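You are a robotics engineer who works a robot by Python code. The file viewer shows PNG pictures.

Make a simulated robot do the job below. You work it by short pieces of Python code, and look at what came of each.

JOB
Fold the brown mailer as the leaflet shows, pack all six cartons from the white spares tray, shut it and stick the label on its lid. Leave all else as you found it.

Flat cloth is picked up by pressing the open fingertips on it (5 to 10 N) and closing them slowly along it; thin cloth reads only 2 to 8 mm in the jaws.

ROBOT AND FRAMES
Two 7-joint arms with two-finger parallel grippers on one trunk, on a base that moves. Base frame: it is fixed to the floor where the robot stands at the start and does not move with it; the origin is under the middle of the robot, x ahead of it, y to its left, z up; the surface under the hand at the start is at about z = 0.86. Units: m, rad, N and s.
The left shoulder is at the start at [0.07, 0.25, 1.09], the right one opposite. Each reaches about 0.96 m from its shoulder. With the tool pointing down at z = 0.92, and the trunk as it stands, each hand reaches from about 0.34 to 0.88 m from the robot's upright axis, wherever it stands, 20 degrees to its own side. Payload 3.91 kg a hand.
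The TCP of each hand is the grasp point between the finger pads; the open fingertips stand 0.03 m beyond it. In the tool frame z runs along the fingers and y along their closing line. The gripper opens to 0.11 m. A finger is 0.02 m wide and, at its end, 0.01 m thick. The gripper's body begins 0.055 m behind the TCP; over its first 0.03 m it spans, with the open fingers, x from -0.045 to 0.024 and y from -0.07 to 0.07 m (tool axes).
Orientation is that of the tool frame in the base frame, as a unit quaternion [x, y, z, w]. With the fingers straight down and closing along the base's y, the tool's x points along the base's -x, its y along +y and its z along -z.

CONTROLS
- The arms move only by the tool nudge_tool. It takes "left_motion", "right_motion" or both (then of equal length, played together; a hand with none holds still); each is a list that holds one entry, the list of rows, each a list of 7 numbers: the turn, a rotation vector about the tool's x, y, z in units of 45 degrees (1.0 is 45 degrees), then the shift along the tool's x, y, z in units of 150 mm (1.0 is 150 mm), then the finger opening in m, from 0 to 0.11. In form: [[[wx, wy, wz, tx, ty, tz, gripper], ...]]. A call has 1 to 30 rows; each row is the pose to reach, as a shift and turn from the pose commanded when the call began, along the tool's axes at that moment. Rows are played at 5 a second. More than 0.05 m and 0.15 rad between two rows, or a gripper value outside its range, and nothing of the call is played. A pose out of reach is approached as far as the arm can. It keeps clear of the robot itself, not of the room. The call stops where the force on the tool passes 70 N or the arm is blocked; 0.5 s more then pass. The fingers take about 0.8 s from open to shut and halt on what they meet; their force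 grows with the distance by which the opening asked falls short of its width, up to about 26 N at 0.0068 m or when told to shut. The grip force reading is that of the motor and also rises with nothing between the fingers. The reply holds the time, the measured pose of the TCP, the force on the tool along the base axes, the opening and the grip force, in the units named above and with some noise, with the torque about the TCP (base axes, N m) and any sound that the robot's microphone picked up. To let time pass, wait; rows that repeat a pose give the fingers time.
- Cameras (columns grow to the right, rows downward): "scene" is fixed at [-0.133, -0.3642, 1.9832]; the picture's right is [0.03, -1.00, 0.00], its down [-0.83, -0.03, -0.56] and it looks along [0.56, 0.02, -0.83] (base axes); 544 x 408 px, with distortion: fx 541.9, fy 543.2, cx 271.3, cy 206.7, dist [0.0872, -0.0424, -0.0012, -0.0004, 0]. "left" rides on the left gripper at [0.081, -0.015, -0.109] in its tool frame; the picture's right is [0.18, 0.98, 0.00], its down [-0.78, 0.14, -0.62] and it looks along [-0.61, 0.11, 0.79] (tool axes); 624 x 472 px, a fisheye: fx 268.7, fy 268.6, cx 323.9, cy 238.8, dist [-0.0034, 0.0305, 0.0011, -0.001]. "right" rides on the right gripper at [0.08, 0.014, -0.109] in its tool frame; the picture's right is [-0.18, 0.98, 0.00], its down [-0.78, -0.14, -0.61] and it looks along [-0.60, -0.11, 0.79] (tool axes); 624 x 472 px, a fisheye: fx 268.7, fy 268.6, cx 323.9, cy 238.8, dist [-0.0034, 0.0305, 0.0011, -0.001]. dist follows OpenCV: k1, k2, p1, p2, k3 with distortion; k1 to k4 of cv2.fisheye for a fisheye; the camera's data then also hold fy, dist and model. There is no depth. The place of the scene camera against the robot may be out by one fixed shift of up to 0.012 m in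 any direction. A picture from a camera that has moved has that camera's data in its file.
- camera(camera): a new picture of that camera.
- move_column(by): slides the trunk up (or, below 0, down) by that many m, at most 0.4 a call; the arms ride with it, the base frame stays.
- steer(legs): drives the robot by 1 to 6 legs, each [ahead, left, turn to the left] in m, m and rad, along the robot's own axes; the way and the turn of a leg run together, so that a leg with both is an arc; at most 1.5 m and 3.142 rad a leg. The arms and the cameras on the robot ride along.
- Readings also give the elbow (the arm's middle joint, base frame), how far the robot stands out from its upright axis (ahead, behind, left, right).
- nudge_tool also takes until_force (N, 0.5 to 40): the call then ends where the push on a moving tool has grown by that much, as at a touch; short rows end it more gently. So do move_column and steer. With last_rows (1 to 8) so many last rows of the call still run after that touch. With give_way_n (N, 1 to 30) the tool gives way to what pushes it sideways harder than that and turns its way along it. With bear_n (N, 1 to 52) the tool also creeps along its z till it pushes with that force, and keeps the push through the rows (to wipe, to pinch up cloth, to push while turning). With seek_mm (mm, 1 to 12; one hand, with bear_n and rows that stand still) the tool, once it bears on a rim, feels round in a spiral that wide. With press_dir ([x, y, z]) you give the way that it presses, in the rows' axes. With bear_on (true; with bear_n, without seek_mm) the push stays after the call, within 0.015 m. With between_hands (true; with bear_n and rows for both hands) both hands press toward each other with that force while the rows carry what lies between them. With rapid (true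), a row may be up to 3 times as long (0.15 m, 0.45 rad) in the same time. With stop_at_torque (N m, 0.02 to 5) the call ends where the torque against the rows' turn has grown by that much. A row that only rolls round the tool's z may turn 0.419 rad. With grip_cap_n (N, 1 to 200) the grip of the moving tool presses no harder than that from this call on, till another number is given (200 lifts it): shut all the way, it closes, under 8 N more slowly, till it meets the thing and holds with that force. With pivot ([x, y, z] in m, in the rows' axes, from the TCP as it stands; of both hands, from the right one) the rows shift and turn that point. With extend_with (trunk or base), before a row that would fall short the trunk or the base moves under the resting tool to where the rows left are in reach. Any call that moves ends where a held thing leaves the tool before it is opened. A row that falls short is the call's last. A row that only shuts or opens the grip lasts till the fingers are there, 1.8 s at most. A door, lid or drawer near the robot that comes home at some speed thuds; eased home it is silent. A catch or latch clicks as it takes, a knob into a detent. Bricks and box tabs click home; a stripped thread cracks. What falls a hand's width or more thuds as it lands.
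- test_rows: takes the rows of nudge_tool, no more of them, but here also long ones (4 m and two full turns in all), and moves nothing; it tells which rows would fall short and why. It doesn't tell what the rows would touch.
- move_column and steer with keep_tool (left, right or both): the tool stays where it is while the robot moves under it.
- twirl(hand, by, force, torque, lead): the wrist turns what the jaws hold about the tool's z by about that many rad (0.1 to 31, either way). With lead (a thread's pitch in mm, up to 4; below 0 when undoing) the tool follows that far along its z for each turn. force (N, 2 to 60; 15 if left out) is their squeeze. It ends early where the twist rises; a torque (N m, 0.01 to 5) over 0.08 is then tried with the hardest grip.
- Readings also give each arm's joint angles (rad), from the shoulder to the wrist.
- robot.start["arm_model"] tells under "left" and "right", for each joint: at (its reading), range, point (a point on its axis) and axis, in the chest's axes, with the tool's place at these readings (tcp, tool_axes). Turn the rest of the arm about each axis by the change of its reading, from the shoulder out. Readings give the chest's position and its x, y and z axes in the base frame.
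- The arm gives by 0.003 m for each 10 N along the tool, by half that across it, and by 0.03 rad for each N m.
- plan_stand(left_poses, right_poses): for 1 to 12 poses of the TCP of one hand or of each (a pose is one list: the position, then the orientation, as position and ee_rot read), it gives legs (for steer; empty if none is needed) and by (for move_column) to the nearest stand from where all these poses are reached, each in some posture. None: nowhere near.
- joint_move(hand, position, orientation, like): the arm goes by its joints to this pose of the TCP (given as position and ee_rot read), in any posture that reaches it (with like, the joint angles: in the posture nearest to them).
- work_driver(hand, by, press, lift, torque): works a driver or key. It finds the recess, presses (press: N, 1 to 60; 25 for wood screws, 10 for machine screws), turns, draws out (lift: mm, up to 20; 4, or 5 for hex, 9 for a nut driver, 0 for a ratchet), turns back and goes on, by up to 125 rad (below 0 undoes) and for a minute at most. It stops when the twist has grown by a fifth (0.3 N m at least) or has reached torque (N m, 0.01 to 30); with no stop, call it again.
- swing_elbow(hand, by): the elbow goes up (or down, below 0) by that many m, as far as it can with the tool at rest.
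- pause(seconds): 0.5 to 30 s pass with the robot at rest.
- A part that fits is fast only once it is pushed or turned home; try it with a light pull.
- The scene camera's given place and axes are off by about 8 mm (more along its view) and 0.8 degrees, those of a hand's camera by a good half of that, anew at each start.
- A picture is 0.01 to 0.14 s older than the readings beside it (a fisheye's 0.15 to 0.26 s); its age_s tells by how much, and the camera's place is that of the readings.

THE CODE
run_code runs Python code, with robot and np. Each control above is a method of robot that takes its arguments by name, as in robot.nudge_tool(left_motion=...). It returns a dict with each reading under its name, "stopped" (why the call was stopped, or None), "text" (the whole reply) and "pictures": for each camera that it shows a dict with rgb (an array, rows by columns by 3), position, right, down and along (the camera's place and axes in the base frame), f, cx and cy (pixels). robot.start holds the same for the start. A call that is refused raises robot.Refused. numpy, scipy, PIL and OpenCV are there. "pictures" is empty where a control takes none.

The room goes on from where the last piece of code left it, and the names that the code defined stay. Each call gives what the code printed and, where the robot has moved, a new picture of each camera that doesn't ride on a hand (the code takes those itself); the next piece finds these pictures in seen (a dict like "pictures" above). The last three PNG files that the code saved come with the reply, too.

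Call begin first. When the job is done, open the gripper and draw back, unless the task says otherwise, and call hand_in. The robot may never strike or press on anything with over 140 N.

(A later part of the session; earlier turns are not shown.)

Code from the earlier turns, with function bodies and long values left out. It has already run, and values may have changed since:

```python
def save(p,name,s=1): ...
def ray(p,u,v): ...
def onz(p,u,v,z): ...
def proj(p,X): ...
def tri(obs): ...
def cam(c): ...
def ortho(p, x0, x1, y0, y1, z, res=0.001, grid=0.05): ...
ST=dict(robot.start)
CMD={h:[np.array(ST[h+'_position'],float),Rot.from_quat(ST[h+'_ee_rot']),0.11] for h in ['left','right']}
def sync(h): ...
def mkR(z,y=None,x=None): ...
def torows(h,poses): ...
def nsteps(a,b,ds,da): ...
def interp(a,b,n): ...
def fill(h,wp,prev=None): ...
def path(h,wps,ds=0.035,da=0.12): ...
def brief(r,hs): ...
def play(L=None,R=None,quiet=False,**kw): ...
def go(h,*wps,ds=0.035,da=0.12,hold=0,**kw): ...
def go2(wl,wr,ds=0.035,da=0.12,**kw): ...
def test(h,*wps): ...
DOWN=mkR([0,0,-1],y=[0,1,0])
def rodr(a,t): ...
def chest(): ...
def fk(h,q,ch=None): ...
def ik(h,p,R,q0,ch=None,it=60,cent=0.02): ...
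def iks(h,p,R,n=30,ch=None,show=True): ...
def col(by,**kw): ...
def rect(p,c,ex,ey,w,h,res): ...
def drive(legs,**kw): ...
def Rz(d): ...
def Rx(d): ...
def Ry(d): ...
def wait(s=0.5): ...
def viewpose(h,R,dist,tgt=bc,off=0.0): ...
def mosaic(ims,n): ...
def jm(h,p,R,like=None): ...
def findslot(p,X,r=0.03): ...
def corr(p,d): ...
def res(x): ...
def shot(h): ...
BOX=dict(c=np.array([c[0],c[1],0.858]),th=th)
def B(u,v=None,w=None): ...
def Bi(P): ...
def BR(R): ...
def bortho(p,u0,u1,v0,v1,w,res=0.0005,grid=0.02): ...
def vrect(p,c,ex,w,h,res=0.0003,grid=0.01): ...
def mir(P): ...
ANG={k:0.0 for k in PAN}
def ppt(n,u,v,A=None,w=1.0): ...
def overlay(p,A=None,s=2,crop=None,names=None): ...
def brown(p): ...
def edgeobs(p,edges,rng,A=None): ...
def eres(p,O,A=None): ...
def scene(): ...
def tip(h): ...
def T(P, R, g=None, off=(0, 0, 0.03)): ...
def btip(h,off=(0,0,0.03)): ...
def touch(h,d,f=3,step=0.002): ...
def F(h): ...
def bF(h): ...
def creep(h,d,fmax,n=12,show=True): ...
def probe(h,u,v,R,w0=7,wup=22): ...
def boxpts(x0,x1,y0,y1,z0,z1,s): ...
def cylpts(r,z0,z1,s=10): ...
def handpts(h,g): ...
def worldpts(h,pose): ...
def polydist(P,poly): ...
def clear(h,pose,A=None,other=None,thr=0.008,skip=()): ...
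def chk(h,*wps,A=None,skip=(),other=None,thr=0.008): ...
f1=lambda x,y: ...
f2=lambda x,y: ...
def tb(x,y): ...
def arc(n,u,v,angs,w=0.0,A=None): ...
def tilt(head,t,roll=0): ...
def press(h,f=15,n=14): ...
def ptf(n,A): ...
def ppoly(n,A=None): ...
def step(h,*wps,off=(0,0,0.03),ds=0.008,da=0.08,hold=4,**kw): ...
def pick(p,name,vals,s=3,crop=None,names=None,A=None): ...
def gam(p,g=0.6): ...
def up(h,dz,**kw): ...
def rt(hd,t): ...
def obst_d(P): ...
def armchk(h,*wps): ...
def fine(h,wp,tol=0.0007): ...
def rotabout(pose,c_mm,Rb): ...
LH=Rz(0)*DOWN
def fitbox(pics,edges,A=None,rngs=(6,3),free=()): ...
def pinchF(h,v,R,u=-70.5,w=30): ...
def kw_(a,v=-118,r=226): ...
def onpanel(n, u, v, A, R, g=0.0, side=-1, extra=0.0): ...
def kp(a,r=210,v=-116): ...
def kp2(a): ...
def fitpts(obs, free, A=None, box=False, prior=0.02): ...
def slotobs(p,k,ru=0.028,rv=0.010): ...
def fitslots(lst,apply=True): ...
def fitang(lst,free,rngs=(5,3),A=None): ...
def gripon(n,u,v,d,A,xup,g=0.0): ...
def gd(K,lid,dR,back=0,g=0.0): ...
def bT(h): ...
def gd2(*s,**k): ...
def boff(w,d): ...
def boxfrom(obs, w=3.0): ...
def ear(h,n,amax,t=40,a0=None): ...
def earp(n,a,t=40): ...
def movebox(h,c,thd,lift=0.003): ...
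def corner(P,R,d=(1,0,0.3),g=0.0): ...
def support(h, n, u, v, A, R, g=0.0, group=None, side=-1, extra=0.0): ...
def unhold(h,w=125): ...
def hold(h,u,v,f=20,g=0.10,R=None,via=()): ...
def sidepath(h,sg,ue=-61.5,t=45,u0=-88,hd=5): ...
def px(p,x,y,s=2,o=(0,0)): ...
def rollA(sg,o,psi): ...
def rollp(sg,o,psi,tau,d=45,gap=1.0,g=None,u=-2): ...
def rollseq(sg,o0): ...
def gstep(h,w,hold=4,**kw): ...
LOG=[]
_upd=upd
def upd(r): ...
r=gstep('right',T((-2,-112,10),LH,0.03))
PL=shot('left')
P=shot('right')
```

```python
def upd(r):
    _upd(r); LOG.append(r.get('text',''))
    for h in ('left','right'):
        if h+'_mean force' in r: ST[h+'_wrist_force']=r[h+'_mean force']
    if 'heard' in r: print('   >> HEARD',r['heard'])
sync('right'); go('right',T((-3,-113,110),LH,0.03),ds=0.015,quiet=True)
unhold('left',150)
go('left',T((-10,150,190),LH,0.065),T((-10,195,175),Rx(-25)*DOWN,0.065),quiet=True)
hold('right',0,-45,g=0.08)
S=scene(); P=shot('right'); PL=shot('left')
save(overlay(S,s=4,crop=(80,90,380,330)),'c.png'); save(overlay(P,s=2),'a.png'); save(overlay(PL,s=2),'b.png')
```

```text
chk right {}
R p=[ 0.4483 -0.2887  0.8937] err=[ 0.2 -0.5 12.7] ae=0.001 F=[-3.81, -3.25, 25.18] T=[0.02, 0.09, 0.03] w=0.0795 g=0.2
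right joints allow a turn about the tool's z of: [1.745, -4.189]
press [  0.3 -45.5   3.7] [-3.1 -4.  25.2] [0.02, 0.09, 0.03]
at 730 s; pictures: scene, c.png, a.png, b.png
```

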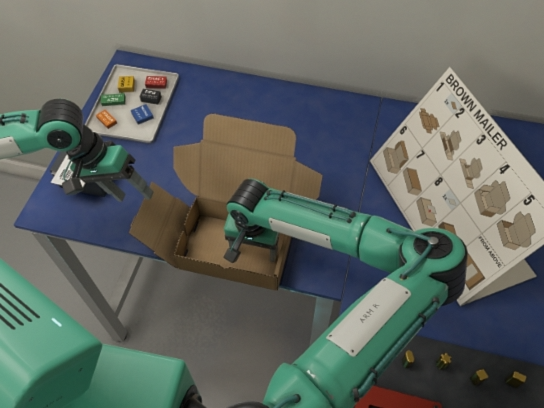

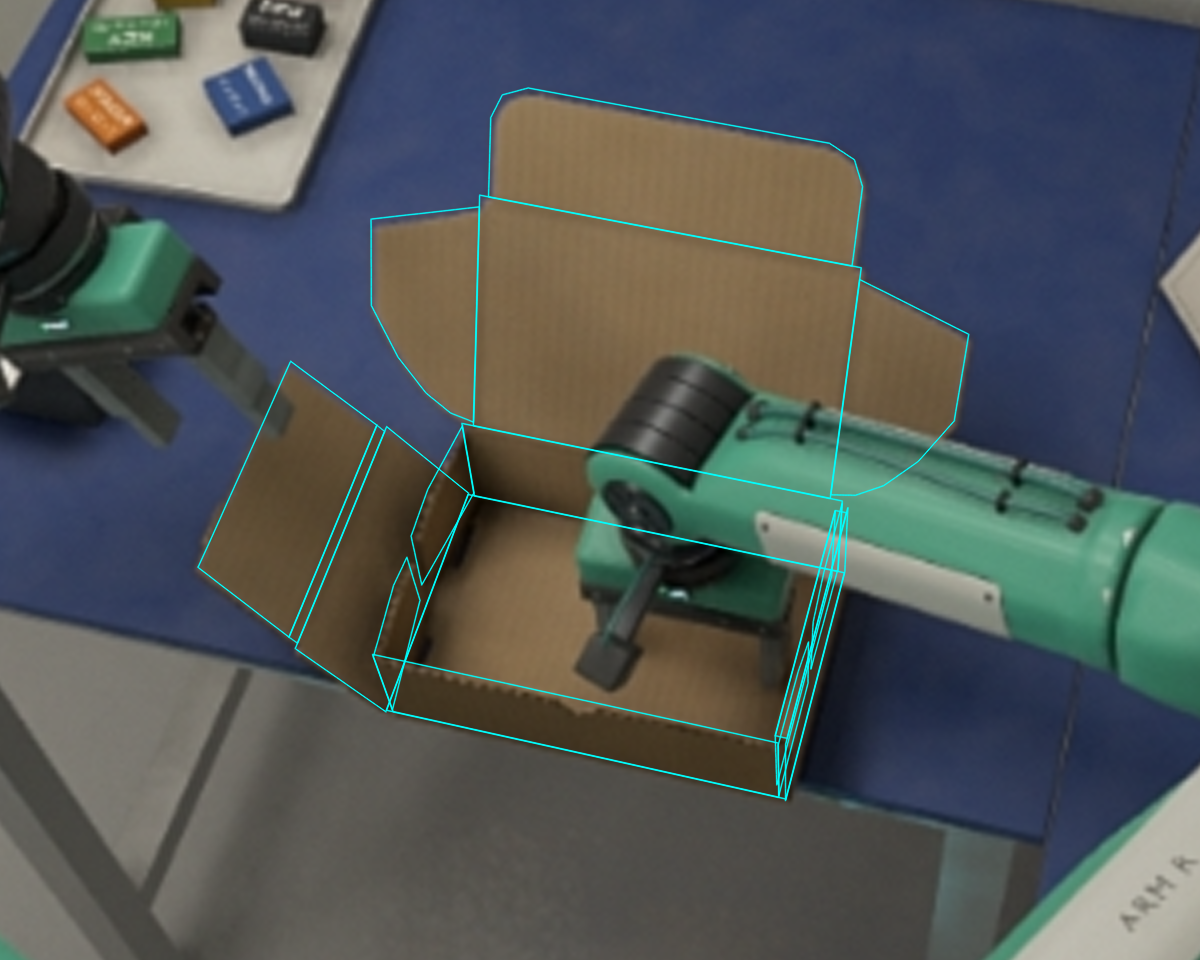

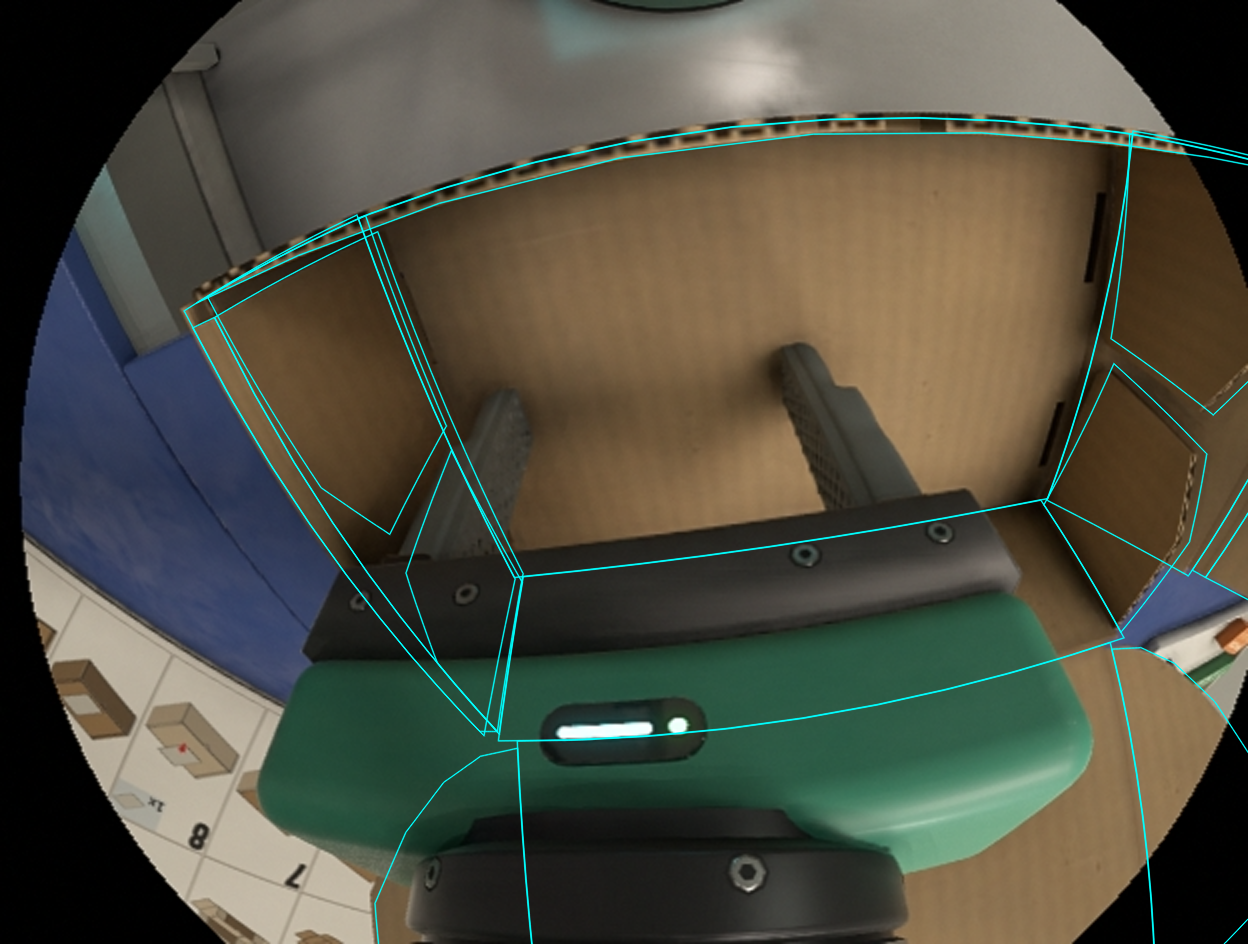

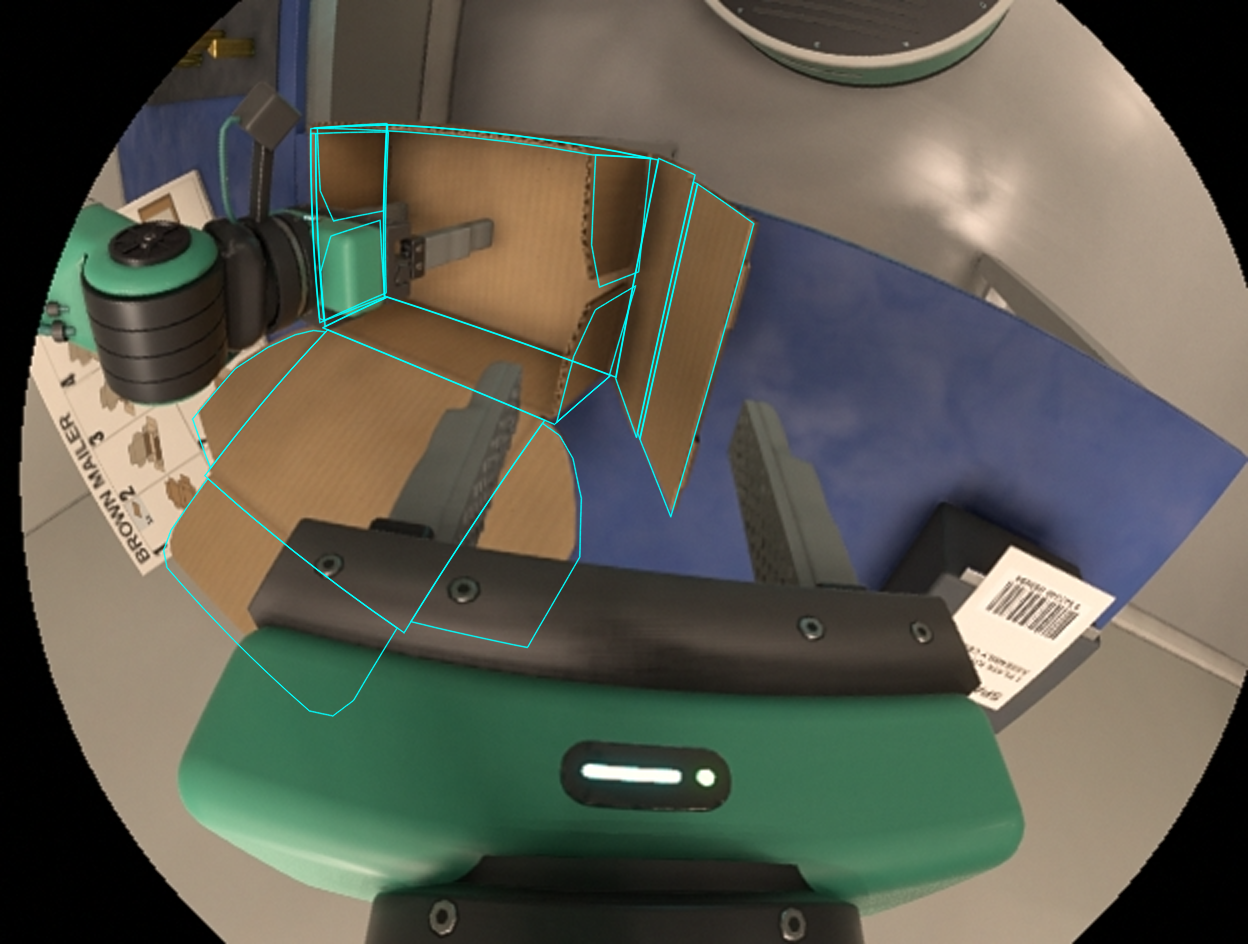

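```python
BOX['c']=B(np.array([-0.0005,-0.0008,0])); ANG.update(K=88,oL=53,eFL=86,eKL=85)
def rollseq(sg,o0):
    G=65
    Q=[rollp(sg,o0-6,0,50,g=G)]+[rollp(sg,o,p,t,g=G) for o,p,t in ((o0+5,2,49),(67,4,47),(78,8,45),(89,10,45),(90,25,45),(90,40,45),(90,55,45),(90,70,40),(90,85,33))]
    Q+=[rollp(sg,90,p,t) for p,t in ((100,27),(112,22),(124,17),(135,13),(145,8),(153,2))]
    return Q
Q=rollseq(1,53)
app=[T((-10,262,165),Rx(-35)*DOWN,0.065),boff(Q[0][0],(0,32,27)),Q[0][0]]
c=chk('left',*app); armchk('left',*app,*[w for w,A in Q]); r=test('left',*app,*[w for w,A in Q])
for w,A in Q: print(A['oL'],A['sL']+A['iL'],np.round(Bi(w[0]+w[1].apply([0,0,0.03]))*1000,1),round(w[2]*1000,1),{k:float(v) for k,v in clear('left',w,A,thr=0.004).items()})
```

```text
chk left {}
arm left {'disp': 0.071} [ 1.37  0.36 -1.61  1.72  1.38 -1.46  1.34]
every row is in reach
47 0.0 [ -2.  230.1  58.8] 65.0 {'fm-iL': 0.0}
58 2.0 [ -2.  211.5  76.7] 65.0 {'fm-iL': 0.0}
67 4.0 [ -2.  193.8  88.8] 65.0 {'fm-iL': 0.0}
78 8.0 [ -2.  167.8  99.2] 65.0 {'fm-iL': 0.0}
89 10.0 [ -2.  140.9 102.1] 65.0 {'fm-iL': 0.0}
90 25.0 [ -2.  123.7  99.2] 65.0 {'fm-iL': -0.0}
90 40.0 [ -2.  110.2  92. ] 65.0 {'fm-iL': -0.0}
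90 55.0 [ -2.  100.4  82.5] 65.0 {'fm-iL': -0.0}
90 70.0 [-2.  95.8 73.7] 65.0 {'fp-oL': 2.2, 'fm-iL': -0.0}
90 85.0 [-2.  94.5 64.8] 65.0 {'fp-oL': 3.3, 'fm-iL': 0.0}
90 100.0 [-2.  93.1 56.5] 59.2 {'fp-oL': 1.0, 'fm-iL': -0.0}
90 112.0 [-2.  94.1 49.8] 54.8 {'fp-oL': 1.0, 'fm-iL': -0.0}
90 124.0 [-2.  96.  43.7] 49.0 {'fp-oL': 1.0, 'fm-iL': 0.0}
90 135.0 [-2.  98.6 38.4] 42.9 {'fp-oL': 1.0, 'fm-iL': -0.0}
90 145.0 [ -2.  101.5  34.8] 36.4 {'fp-oL': 1.0, 'fm-iL': -0.0}
90 153 [ -2.  104.1  33. ] 30.8 {'fp-oL': 1.0, 'fp-sL': 2.5, 'fm-iL': -0.0}
at 730 s; pictures: scene
```

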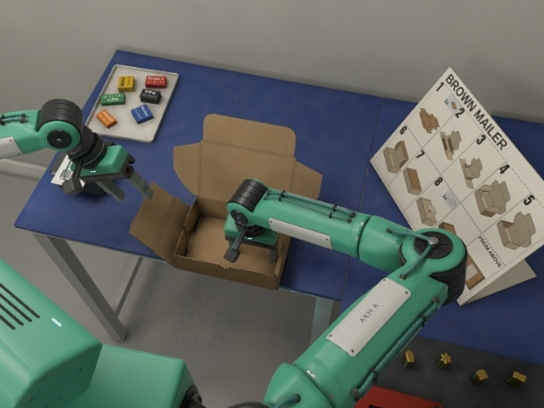

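```python
sync('left'); go('left',*app[:2],quiet=True); fine('left',app[1]); step('left',app[2])
for i,(w,A) in enumerate(Q[1:]):
    gstep('left',w)
    if np.linalg.norm(bF('left'))>7: break
ANG.update(A)
P=shot('right'); PL=shot('left')
save(overlay(PL,s=2,names=['oL','iL','F','K']),'a.png'); save(bortho(gam(P),-0.08,0.08,0.04,0.14,0.003,0.0002,0.01),'b.png')
```

```text
l [ -1.8 229.9  57.3] [-0.3 -0.1  0.3] | other [  0.9 -44.6   3.7] [-3.1 -4.2 24.6] 
l [ -1.9 211.3  75.8] [ 0.1  0.1 -0.1] w 0.0653 g 0.0 | other [  1.  -44.5   3.7] [-3.4 -4.1 24.4] 
l [ -1.  194.6  90.4] [ 0.5  0.1 -0.1] w 0.0653 g 0.1 | other [  1.  -44.5   3.7] [-3.2 -4.2 24.6] 
l [ -1.6 168.6  98.9] [-0.1  0.3 -0.5] w 0.0652 g 0.0 | other [  1.  -44.4   3.7] [-2.9 -3.9 24.7] 
l [ -1.2 140.3 100.3] [ 0.2  0.9 -0.7] w 0.0652 g 0.1 | other [  1.  -44.4   3.7] [-3.4 -3.8 24.6] 
l [  0.3 124.4  97.5] [-0.7  1.9 -0.2] w 0.0647 g 0.0 | other [  1.  -44.4   3.7] [-2.8 -4.1 24.7] 
l [  0.1 110.2  91.2] [-1.1  2.3  0. ] w 0.0647 g 0.2 | other [  1.  -44.4   3.7] [-2.8 -4.2 24.2] 
l [-1.1 99.5 82.9] [0.1 2.5 1.5] w 0.0651 g 0.1 | other [  1.  -44.4   3.7] [-2.9 -3.8 24.4] 
l [-0.9 96.1 74.1] [-0.   0.6  2.3] w 0.0657 g 1.1 | other [  1.1 -44.4   3.7] [-3.1 -3.1 24.5] 
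l [-2.1 94.  63.9] [0.4 0.3 2. ] w 0.0652 g 0.3 | other [  1.1 -44.4   3.7] [-2.8 -2.9 24.5] 
l [ 0.6 92.6 56.2] [-0.6 -0.6  2.1] w 0.0595 g 1.3 | other [  1.1 -44.4   3.7] [-2.3 -2.6 24.2] 
l [ 0.1 94.1 49.1] [-0.1 -0.6  1.8] w 0.0547 g 0.8 | other [  1.1 -44.4   3.7] [-2.8 -2.4 24.6] 
l [-0.8 94.8 42.3] [ 0.  -1.1  1.7] w 0.0489 g 1.1 | other [  1.1 -44.4   3.7] [-2.6 -2.1 24.2] 
l [-1.1 97.4 37.6] [ 0.1 -1.9  2.5] w 0.0431 g 1.1 | other [  1.1 -44.4   3.7] [-2.7 -1.6 24.4] 
l [-0.8 99.5 33.4] [-0.3 -2.   1.7] w 0.0368 g 0.7 | other [  1.1 -44.4   3.7] [-2.4 -1.8 24.5] 
l [ -0.4 101.8  33.1] [ 0.1 -2.4  0.7] w 0.0309 g 1.1 | other [  1.2 -44.3   3.7] [-2.7 -1.3 24.5]
at 758 s; pictures: scene, a.png, b.png
```

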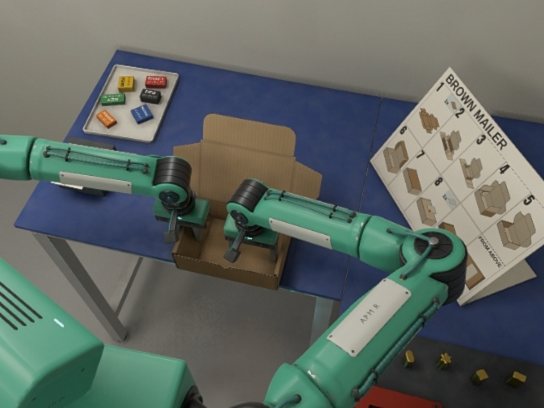

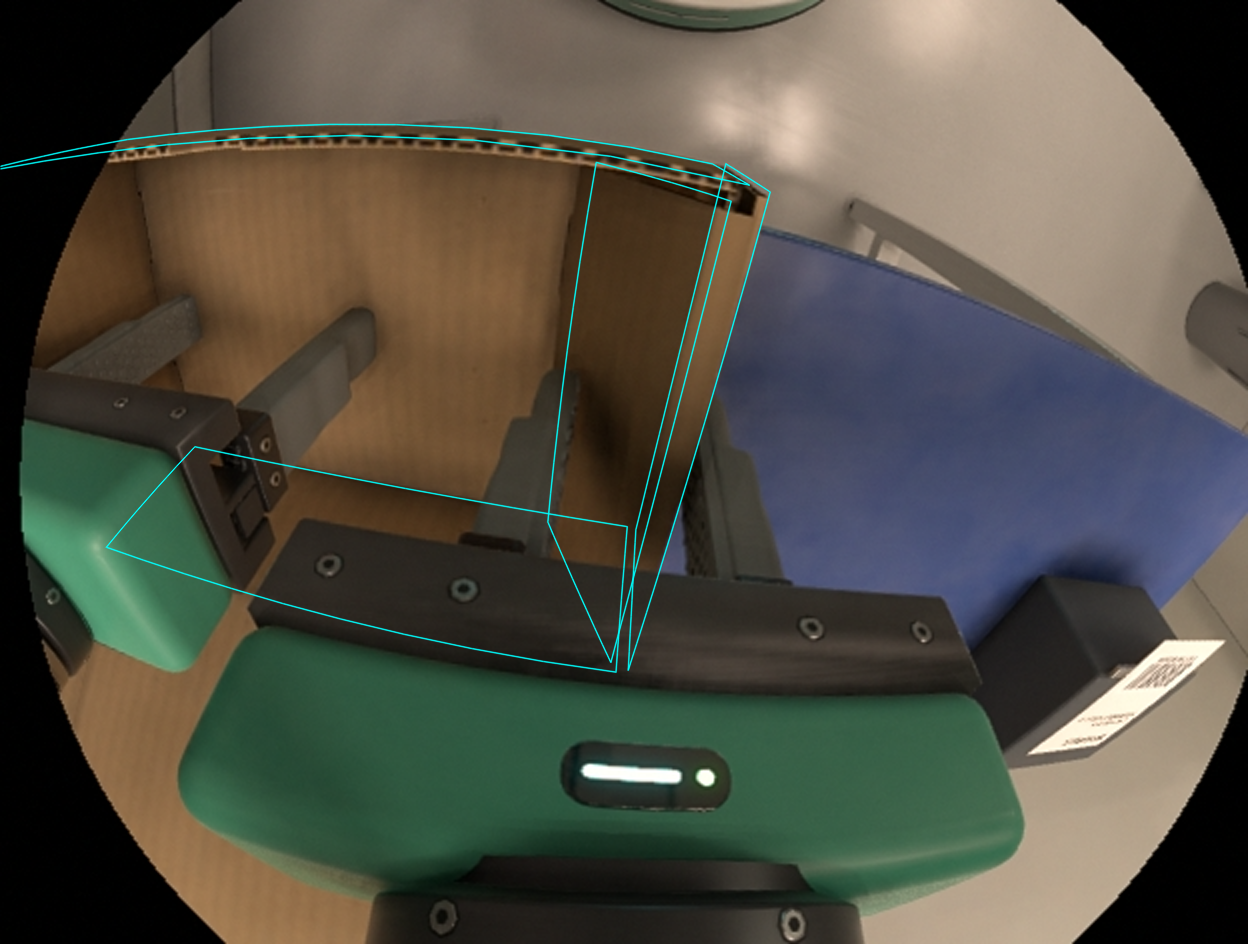

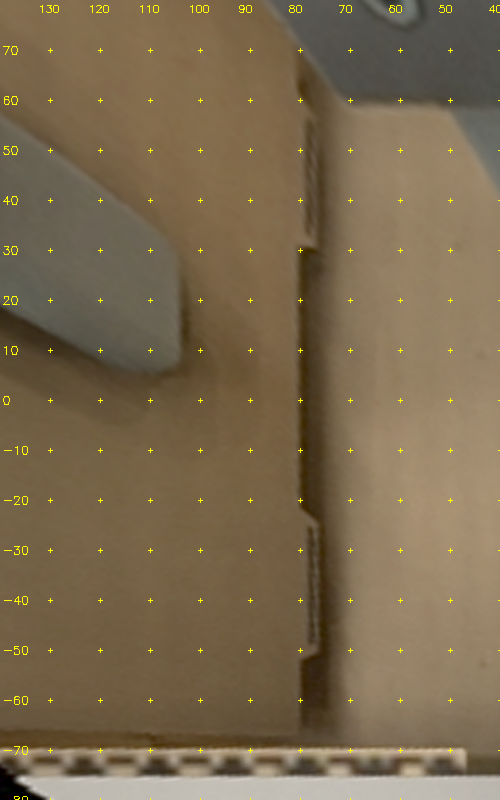

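```python
sync('left'); CMD['left'][2]=Q[-1][0][2]; g0=CMD['left'][2]
for v,w,g in [(102.5,22,g0),(102.5,14,g0),(102.5,8.5,g0),(105,8.5,0.025),(107.5,8.5,0.019),(109.8,9,0.014),(112,9.3,0.009),(112.7,9.6,0.0)]:
    gstep('left',T((-1,v,w),LH,g))
    if np.linalg.norm(bF('left'))>10: break
P=shot('right'); save(bortho(gam(P),-0.08,0.08,0.04,0.14,0.003,0.0002,0.01),'b.png')
```

```text
l [ -0.7 102.1  21.1] [-0.  -1.3  2.1] w 0.0309 g 0.2 | other [  1.2 -44.3   3.7] [-2.3 -1.4 24.4] 
l [ -0.8 103.9  13.2] [-0.2 -1.5  1. ] w 0.0315 g 2.3 | other [  1.2 -44.3   3.7] [-2.4 -1.4 24.1] 
l [ -2.4 103.6  10.2] [-1.  -5.1  6.9] w 0.0317 g 2.0 | other [  1.2 -44.3   3.7] [-1.5  0.2 24.4] 
l [ -0.6 105.   10.2] [-0.5 -8.9  5.2] w 0.0273 g 8.2 | other [  1.6 -43.9   2.8] [-1.6  0.9 24. ]
at 763 s; pictures: scene, b.png
```

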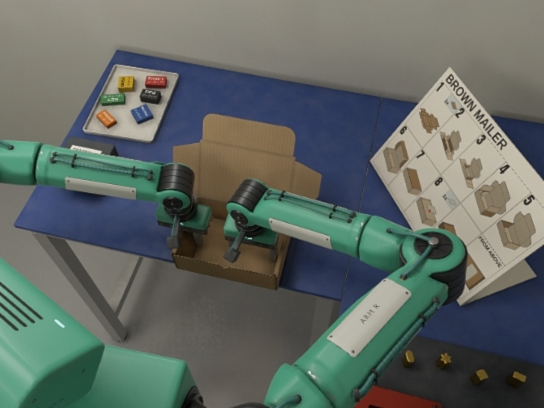

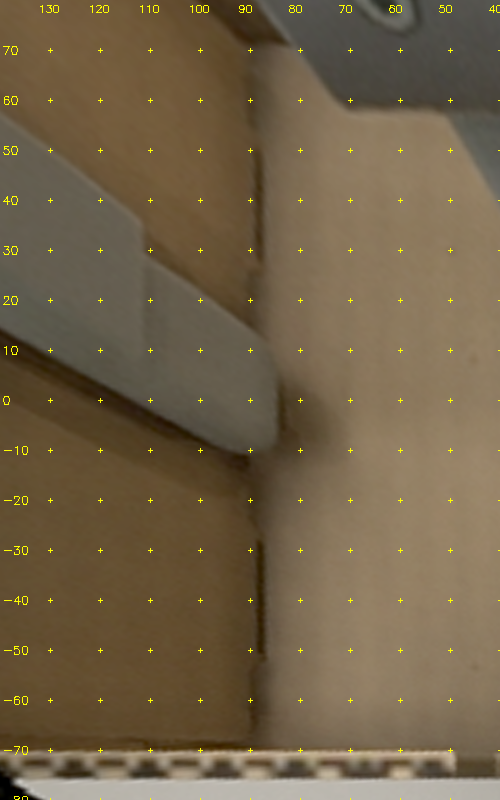

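```python
for v,w,g in [(104.5,10.5,0.025),(106.5,11,0.019),(109,11.3,0.014),(111.5,11.5,0.009),(112.5,11.5,0.0)]:
    gstep('left',T((-1,v,w),LH,g))
    if np.linalg.norm(bF('left'))>16: break
P=shot('right'); save(bortho(gam(P),-0.08,0.08,0.04,0.14,0.003,0.0002,0.01),'b.png')
```

```text
l [ -0.6 105.1  10.2] [ 1.9 -7.4  3.2] w 0.0269 g 8.1 | other [  1.6 -43.9   2.8] [-2.1  0.7 24.3] 
l [ -1.5 107.1  10.9] [ 0.3 -4.6  2.3] w 0.0211 g 10.0 | other [  1.7 -43.8   2.8] [-2.   0.1 24.4] 
l [ -1.7 111.6  10.6] [-0.2 -3.9  2.6] w 0.0159 g 5.3 | other [  1.7 -43.7   2.8] [-2.  -0.2 24.1] 
   >> HEARD click, click
L p=[ 0.4816 -0.1334  0.8993] err=[ 3.   2.1 -2.2] ae=0.006 F=[-1.05, -3.1, 0.54] T=[-0.04, 0.04, 0.03] w=0.0097 g=1.6
STOP stopped in row 5 (left hand): the held thing left the tool; the commanded pose is now the measured one left joints allow a turn about the tool's z of: [4.363, -1.571] | heard: click, click | stopped in row 5 (left hand): the held thing left the tool; the commanded pose is now the measured one
l [  1.3 114.2   9.3] [-0.4 -3.2  0.5] w 0.0097 g 1.6 | other [  3.  -43.3   3.4] [-1.8  0.3 24.2] ['heard: click, click', 'stopped in row 5 (left hand): the held thing left the tool; the commanded pose is now the measured one']
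l [ -1.9 112.3  11.8] [ 1.2  4.1 -2.3] w 0.0091 g 26.2 | other [  1.7 -44.3   4.6] [-1.3 -3.5  4.8]
at 770 s; pictures: scene, b.png
```

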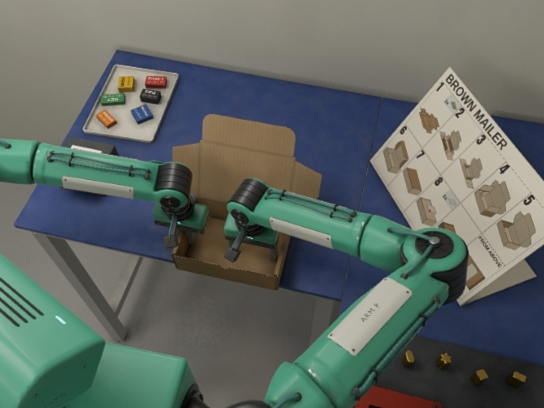

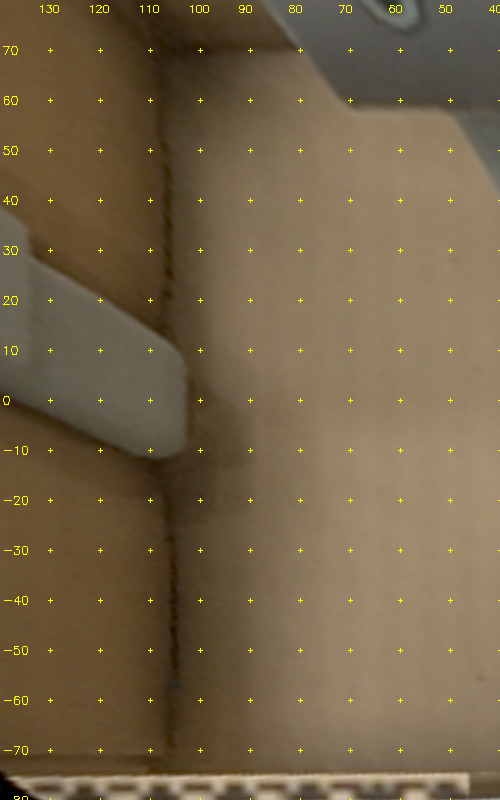

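```python
ANG.update(rollA(1,90,180)); ANG.update(F=89.5,K=89)
gstep('left',T((-1,113.5,10.5),LH,0.0))
gstep('left',T((-1,113.5,10.5),LH,0.03))
sync('left'); go('left',T((-1,113,120),LH,0.03),ds=0.015,quiet=True); go('left',T((-20,200,150),LH,0.03),quiet=True)
sync('right'); go('right',T((0,-45,20),LH,0.08),ds=0.004,quiet=True); go('right',T((0,-45,110),LH),T((25,0,110),LH,0.11),quiet=True)
P=shot('right'); S=scene(); save(gam(P,0.75),'a.png',2); save(overlay(P,s=2),'b.png')
```

```text
l [ -2.2 112.8  11.1] [ 0.9  1.1 -2.5] w 0.0091 g 26.2 | other [  1.8 -44.    4.1] [-0.8 -1.7  3.8] 
l [ -3.1 112.6  10.4] [ 0.3  0.5 -0.4] w 0.03 g 0.0 | other [  3.  -42.5   3. ] [-0.5 -1.   3. ]
at 780 s; pictures: scene, a.png, b.png
```

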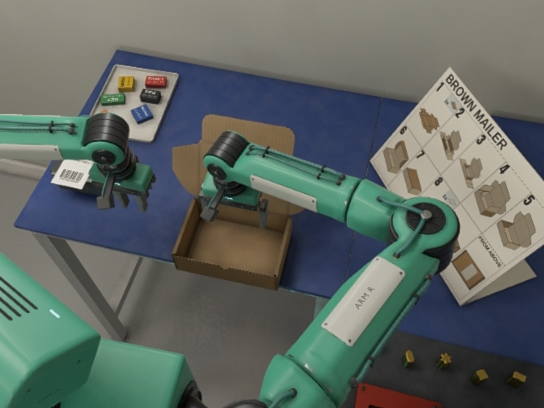

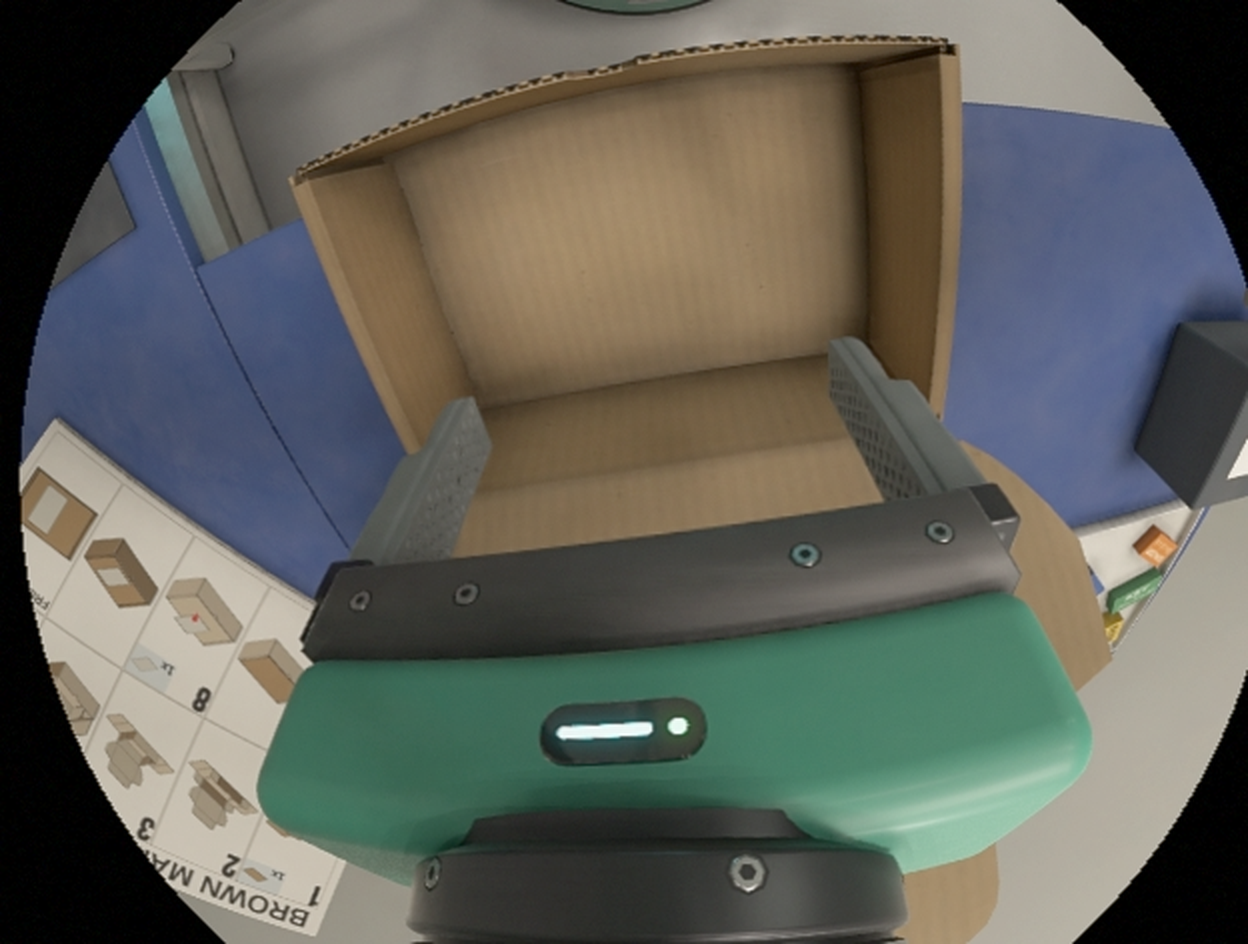

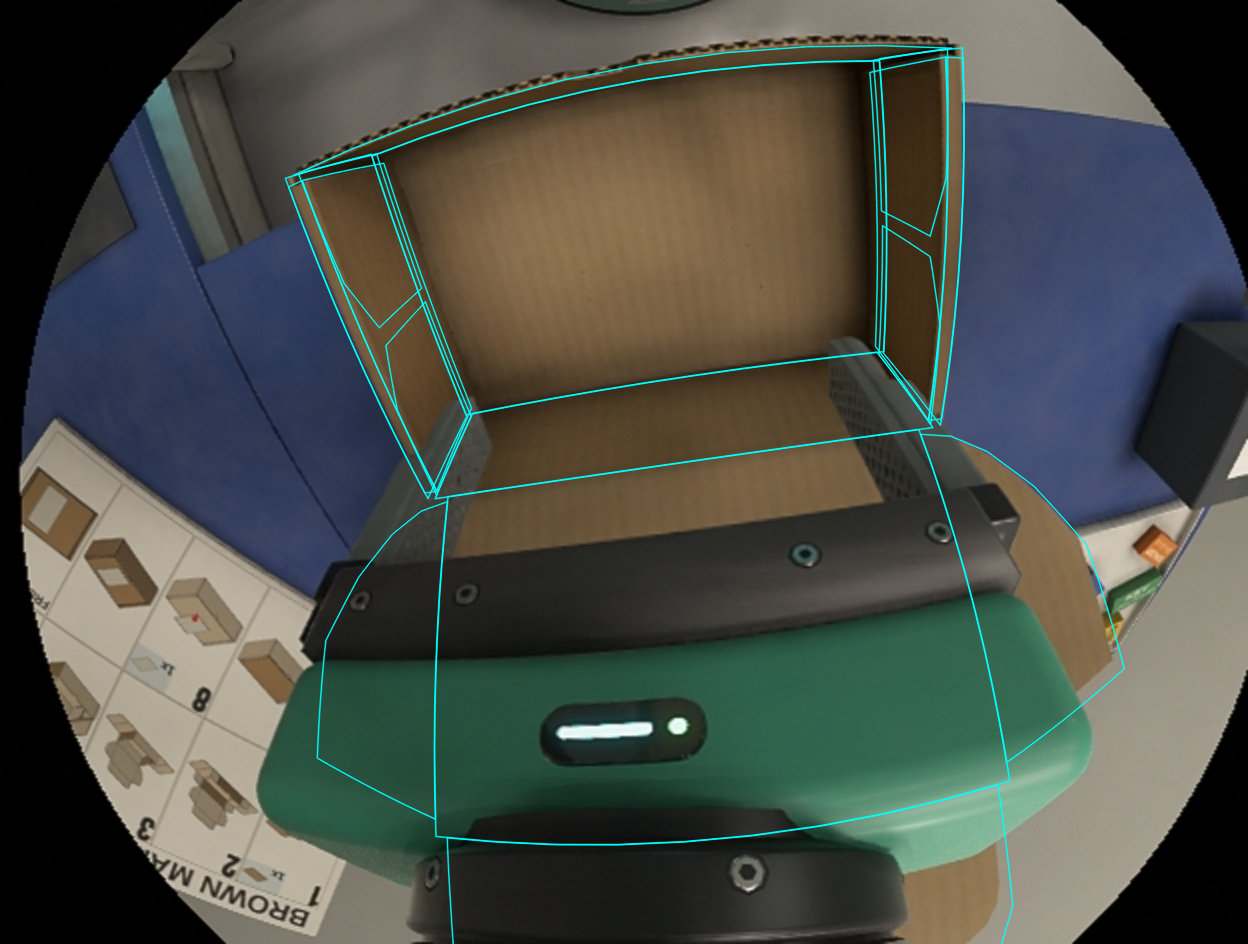

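```python
BOX['c']=B(np.array([-0.0012,-0.0008,0]))
sync('right'); go('right',T((-20,-120,150),LH,0.04),T((-60,-220,170),LH,0.04),quiet=True)
def pinchW(h,sg,u=-20,w=25):
    sync(h); go(h,T((u,113.7*sg,110),LH,0.035),quiet=True); fine(h,T((u,113.7*sg,110),LH,0.035)); go(h,T((u,113.7*sg,w),LH),ds=0.014,quiet=True)
    go(h,(None,None,0.018),hold=2,quiet=True); go(h,(None,None,0.0),hold=5)
pinchW('left',1)
movebox('left',(0.525,-0.245),-10.0,lift=0.001)
S=scene(); save(overlay(S,s=4,crop=(80,60,380,300)),'b.png')
def gt(a,back=0,g=0.0,lid=None,ang=45):
    s,c=np.sin(np.radians(ang)),np.cos(np.radians(ang)); A={**ANG,'tuck':a}
    if lid is not None: A['lid']=lid
    return gripon('tuck',293+20+c*back,-62-s*back,(-c,s),A,(-s,-c),g),A
def gdd(sg,a,back=0,g=0.0,ang=65):
    n='dL' if sg>0 else 'dR'; s,c=np.sin(np.radians(ang)),np.cos(np.radians(ang)); A={**ANG,n:a}
    return gripon(n,215+c*back,sg*(124+s*back),(-c,-sg*s),A,(-s,sg*c),g),A
for ang in (45,60):
    Q=[gt(0,85,0.04,ang=ang),gt(0,0,0.04,ang=ang)]+[gt(a,ang=ang) for a in (25,50,75,100)]
    print(ang,[{k:float(v) for k,v in clear('right',w,A,thr=0.012,skip=('fp-tuck','fm-tuck')).items()} for w,A in Q]); test('right',*[w for w,A in Q]); armchk('right',*[w for w,A in Q])
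```

```text
L p=[ 0.4591 -0.1309  0.9169] err=[-0.1 -0.9  1.9] ae=0.006 F=[-0.02, 0.24, -0.16] T=[-0.05, -0.02, -0.03] w=0.0088 g=25.5
left joints allow a turn about the tool's z of: [4.363, -1.571]
l [ 44.4 127.5  26.5] [0.1 0.2 0.7] | other [ -57.5 -218.6  170.2] [-0.1  0.2 -0. ] 
45 [{}, {}, {'fp-lid': 11.4, 'fm-lid': 11.4}, {'fp-lid': 11.4, 'fm-lid': 11.4}, {'fp-lid': 11.4, 'fm-lid': 11.4}, {'fp-lid': 9.5, 'fm-lid': 11.2}]
every row is in reach
arm right {'pegs': 0.071} [ 0.8   0.84 -0.87  1.81  1.25 -0.34 -1.54]
60 [{}, {}, {'fp-lid': 9.8, 'fm-lid': 9.8}, {'fp-lid': 9.8, 'fm-lid': 9.8}, {'fp-lid': 9.8, 'fm-lid': 9.8}, {'fp-lid': 7.9, 'fm-lid': 9.7}]
every row is in reach
arm right {'side': 0.033, 'pegs': -0.032} [ 0.58  0.49 -0.3   1.63  1.64 -0.91 -2.23]
at 793 s; pictures: scene, b.png
```

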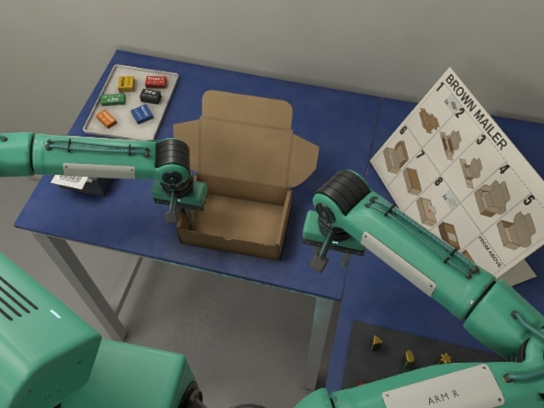

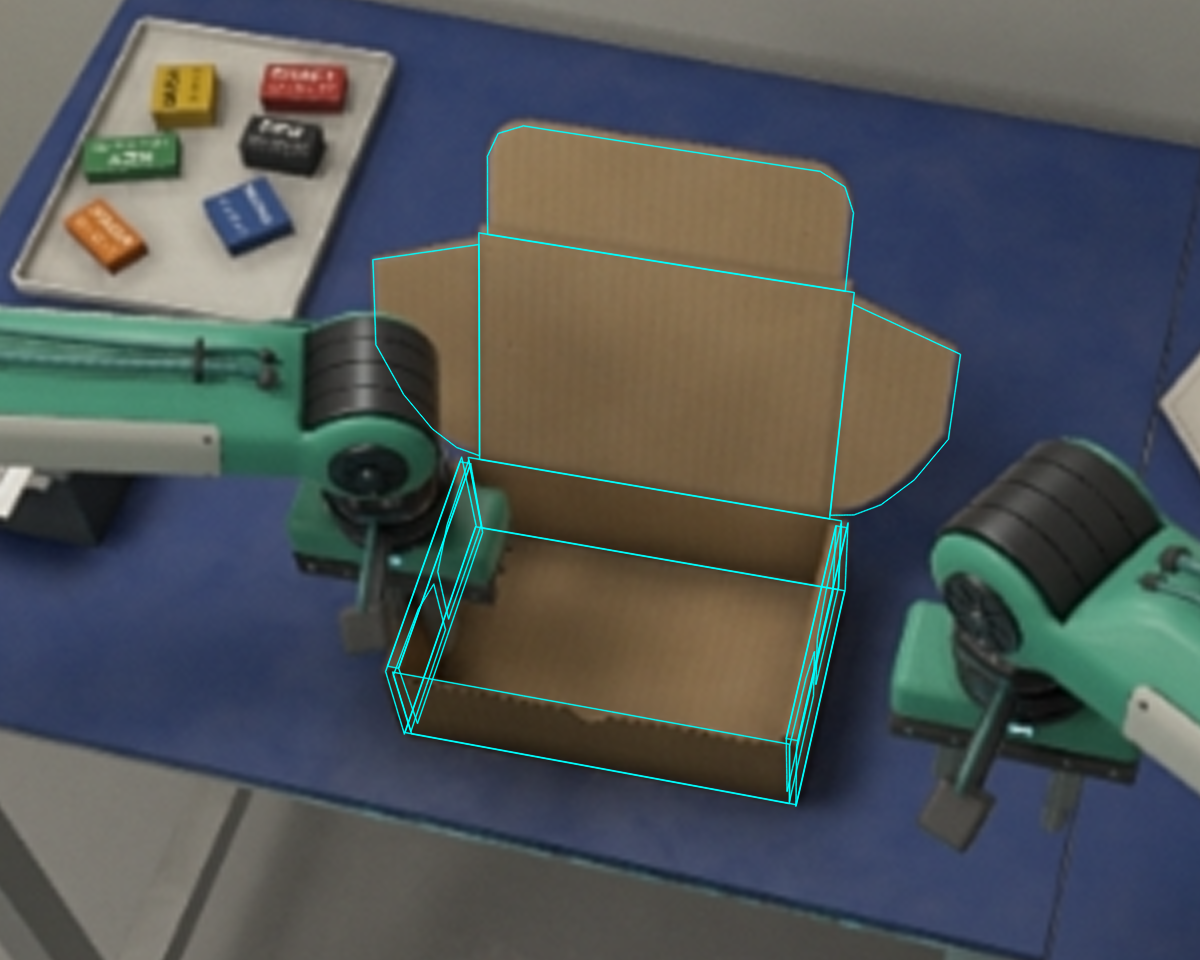

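```python
ANG['K']=88
w0=gt(0,80,0.04)[0]; w1=gt(0,0,0.04)[0]
W=[T((20,-220,260),Rz(45)*DOWN),boff(w0,(-20,-30,15)),w0]
c=chk('right',*W,thr=0.015); r=test('right',*W); armchk('right',*W)
if not c and 'every' in r['text']:
    sync('right'); go('right',*W,quiet=True); fine('right',w0); print(ST['right_elbow'],ST['right_joint angles'])
    P=shot('right'); save(overlay(P,s=2),'a.png')
```

```text
chk right {}
every row is in reach
arm right {} [ 1.55  0.27 -1.03  0.3   1.92 -1.95 -1.16]
[0.3359, -0.4907, 1.2446] [1.588, 0.319, -1.311, 0.384, 2.189, -1.895, -1.147]
at 801 s; pictures: scene, a.png
```

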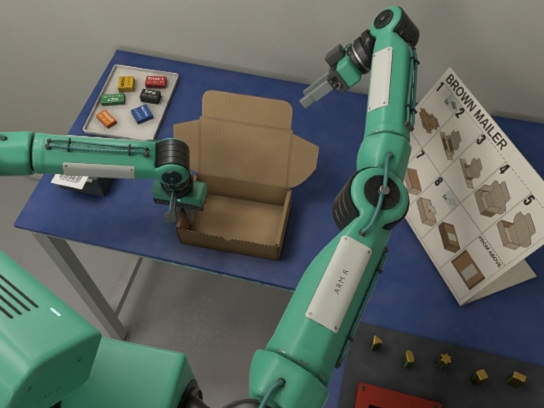

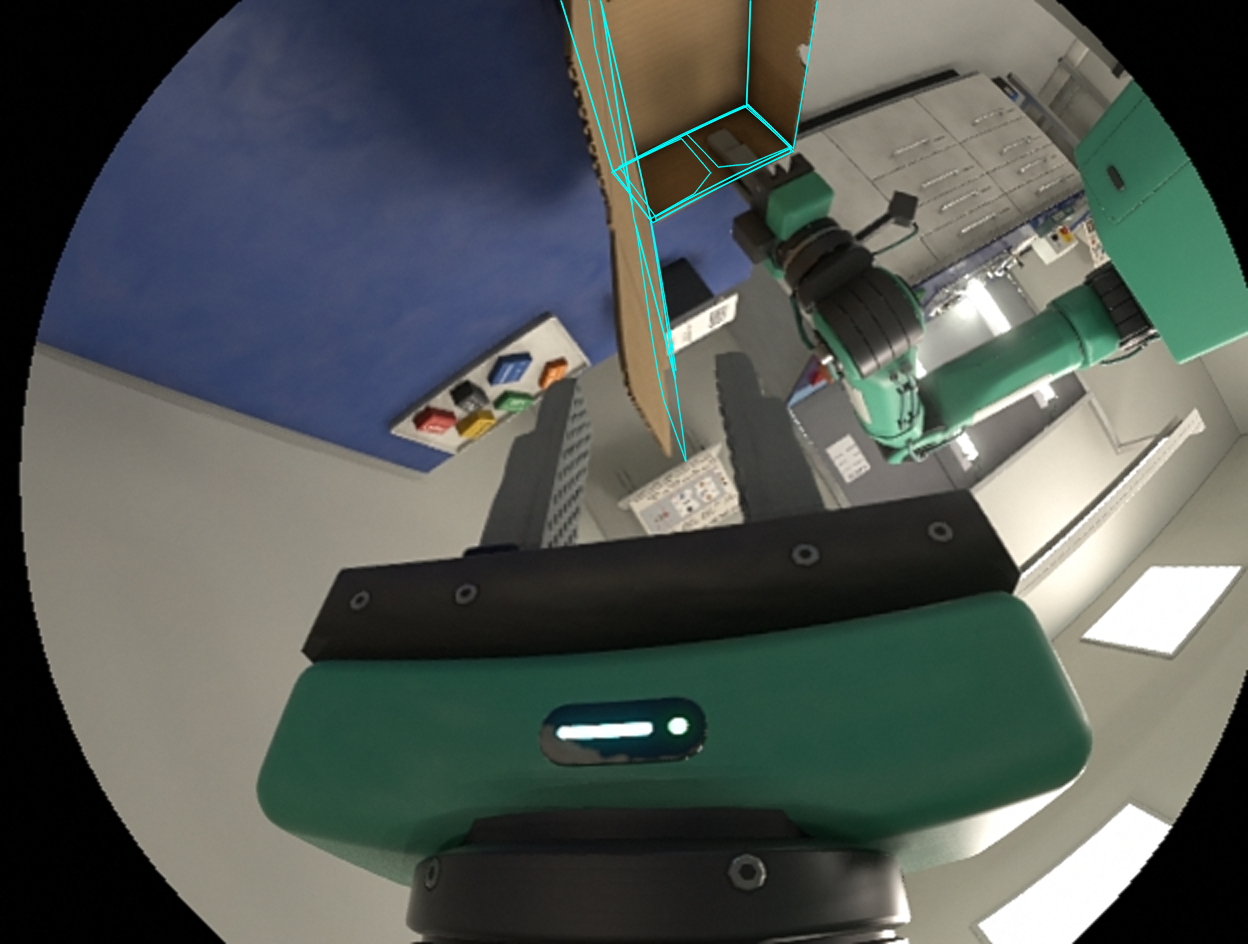

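```python
ANG['lid']=-23.6
step('right',gt(0,0,0.04)[0],ds=0.012); fine('right',gt(0,0,0.04)[0])
go('right',(None,None,0.012),hold=2,quiet=True); go('right',(None,None,0.0),hold=5)
for a in (15,30,45,60,75,88,100):
    step('right',gt(a-7)[0],gt(a)[0],da=0.07); print('    ',a,bT('right'),ST['right_elbow'],ST['right_width'])
    if np.linalg.norm(bF('right'))>12 or ST['right_elbow'][2]<1.05: break
ANG['tuck']=a
S=scene(); save(overlay(S,s=4,crop=(80,60,380,300)),'b.png')
```

```text
r [150.2 -63.  222.7] [0.1 0.1 0. ] | other [-20.1 113.9  26.5] [-0.2 -0.3  0.8] 
R p=[ 0.6662 -0.3558  1.103 ] err=[-0.1 -1.4  0.3] ae=0.008 F=[-0.03, 0.04, 0.01] T=[-0.04, -0.01, 0.02] w=0.002 g=25.8
right joints allow a turn about the tool's z of: [4.189, -1.92]
r [141.6 -63.  224.7] [-0.9  1.6  1. ] | other [-19.9 113.5  26.5] [ 0.8 -0.9  0.7] 
     15 [0.01 0.25 0.08] [0.2895, -0.5629, 1.2005] 0.0021
r [137.7 -62.3 226. ] [-0.9  0.6  2.6] | other [-20.1 113.6  26.5] [ 0.4 -0.8  0.8] 
     30 [0.06 0.28 0.04] [0.2595, -0.5982, 1.1921] 0.0021
r [132.3 -62.9 224.9] [-0.9  0.6  2.5] | other [-20.1 113.7  26.5] [0.7 0.1 0.6] 
     45 [0.18 0.21 0.1 ] [0.2301, -0.6236, 1.1789] 0.0021
r [125.8 -62.9 223. ] [-0.9  0.2  2.7] | other [-20.  113.6  26.5] [0.9 0.2 0.4] 
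     60 [0.11 0.16 0.27] [0.1985, -0.6426, 1.1681] 0.0021
r [124.  -61.7 218.1] [-0.8  0.4  1.1] | other [-20.  113.5  26.6] [ 0.7 -0.   0.5] 
     75 [0.1  0.23 0.19] [0.1771, -0.6568, 1.1577] 0.0021
r [121.4 -63.7 214.3] [-1.8  0.2 -0.6] | other [-19.7 113.4  26.5] [ 1.8 -0.6  0.4] 
     88 [0.   0.26 0.35] [0.1564, -0.6618, 1.1429] 0.0021
r [119.2 -62.8 211.3] [-1.8 -0.5 -0.5] | other [-19.9 113.6  26.5] [1.5 0.2 1. ] 
     100 [-0.03  0.2   0.25] [0.1442, -0.662, 1.1231] 0.0021
at 820 s; pictures: scene, b.png
```

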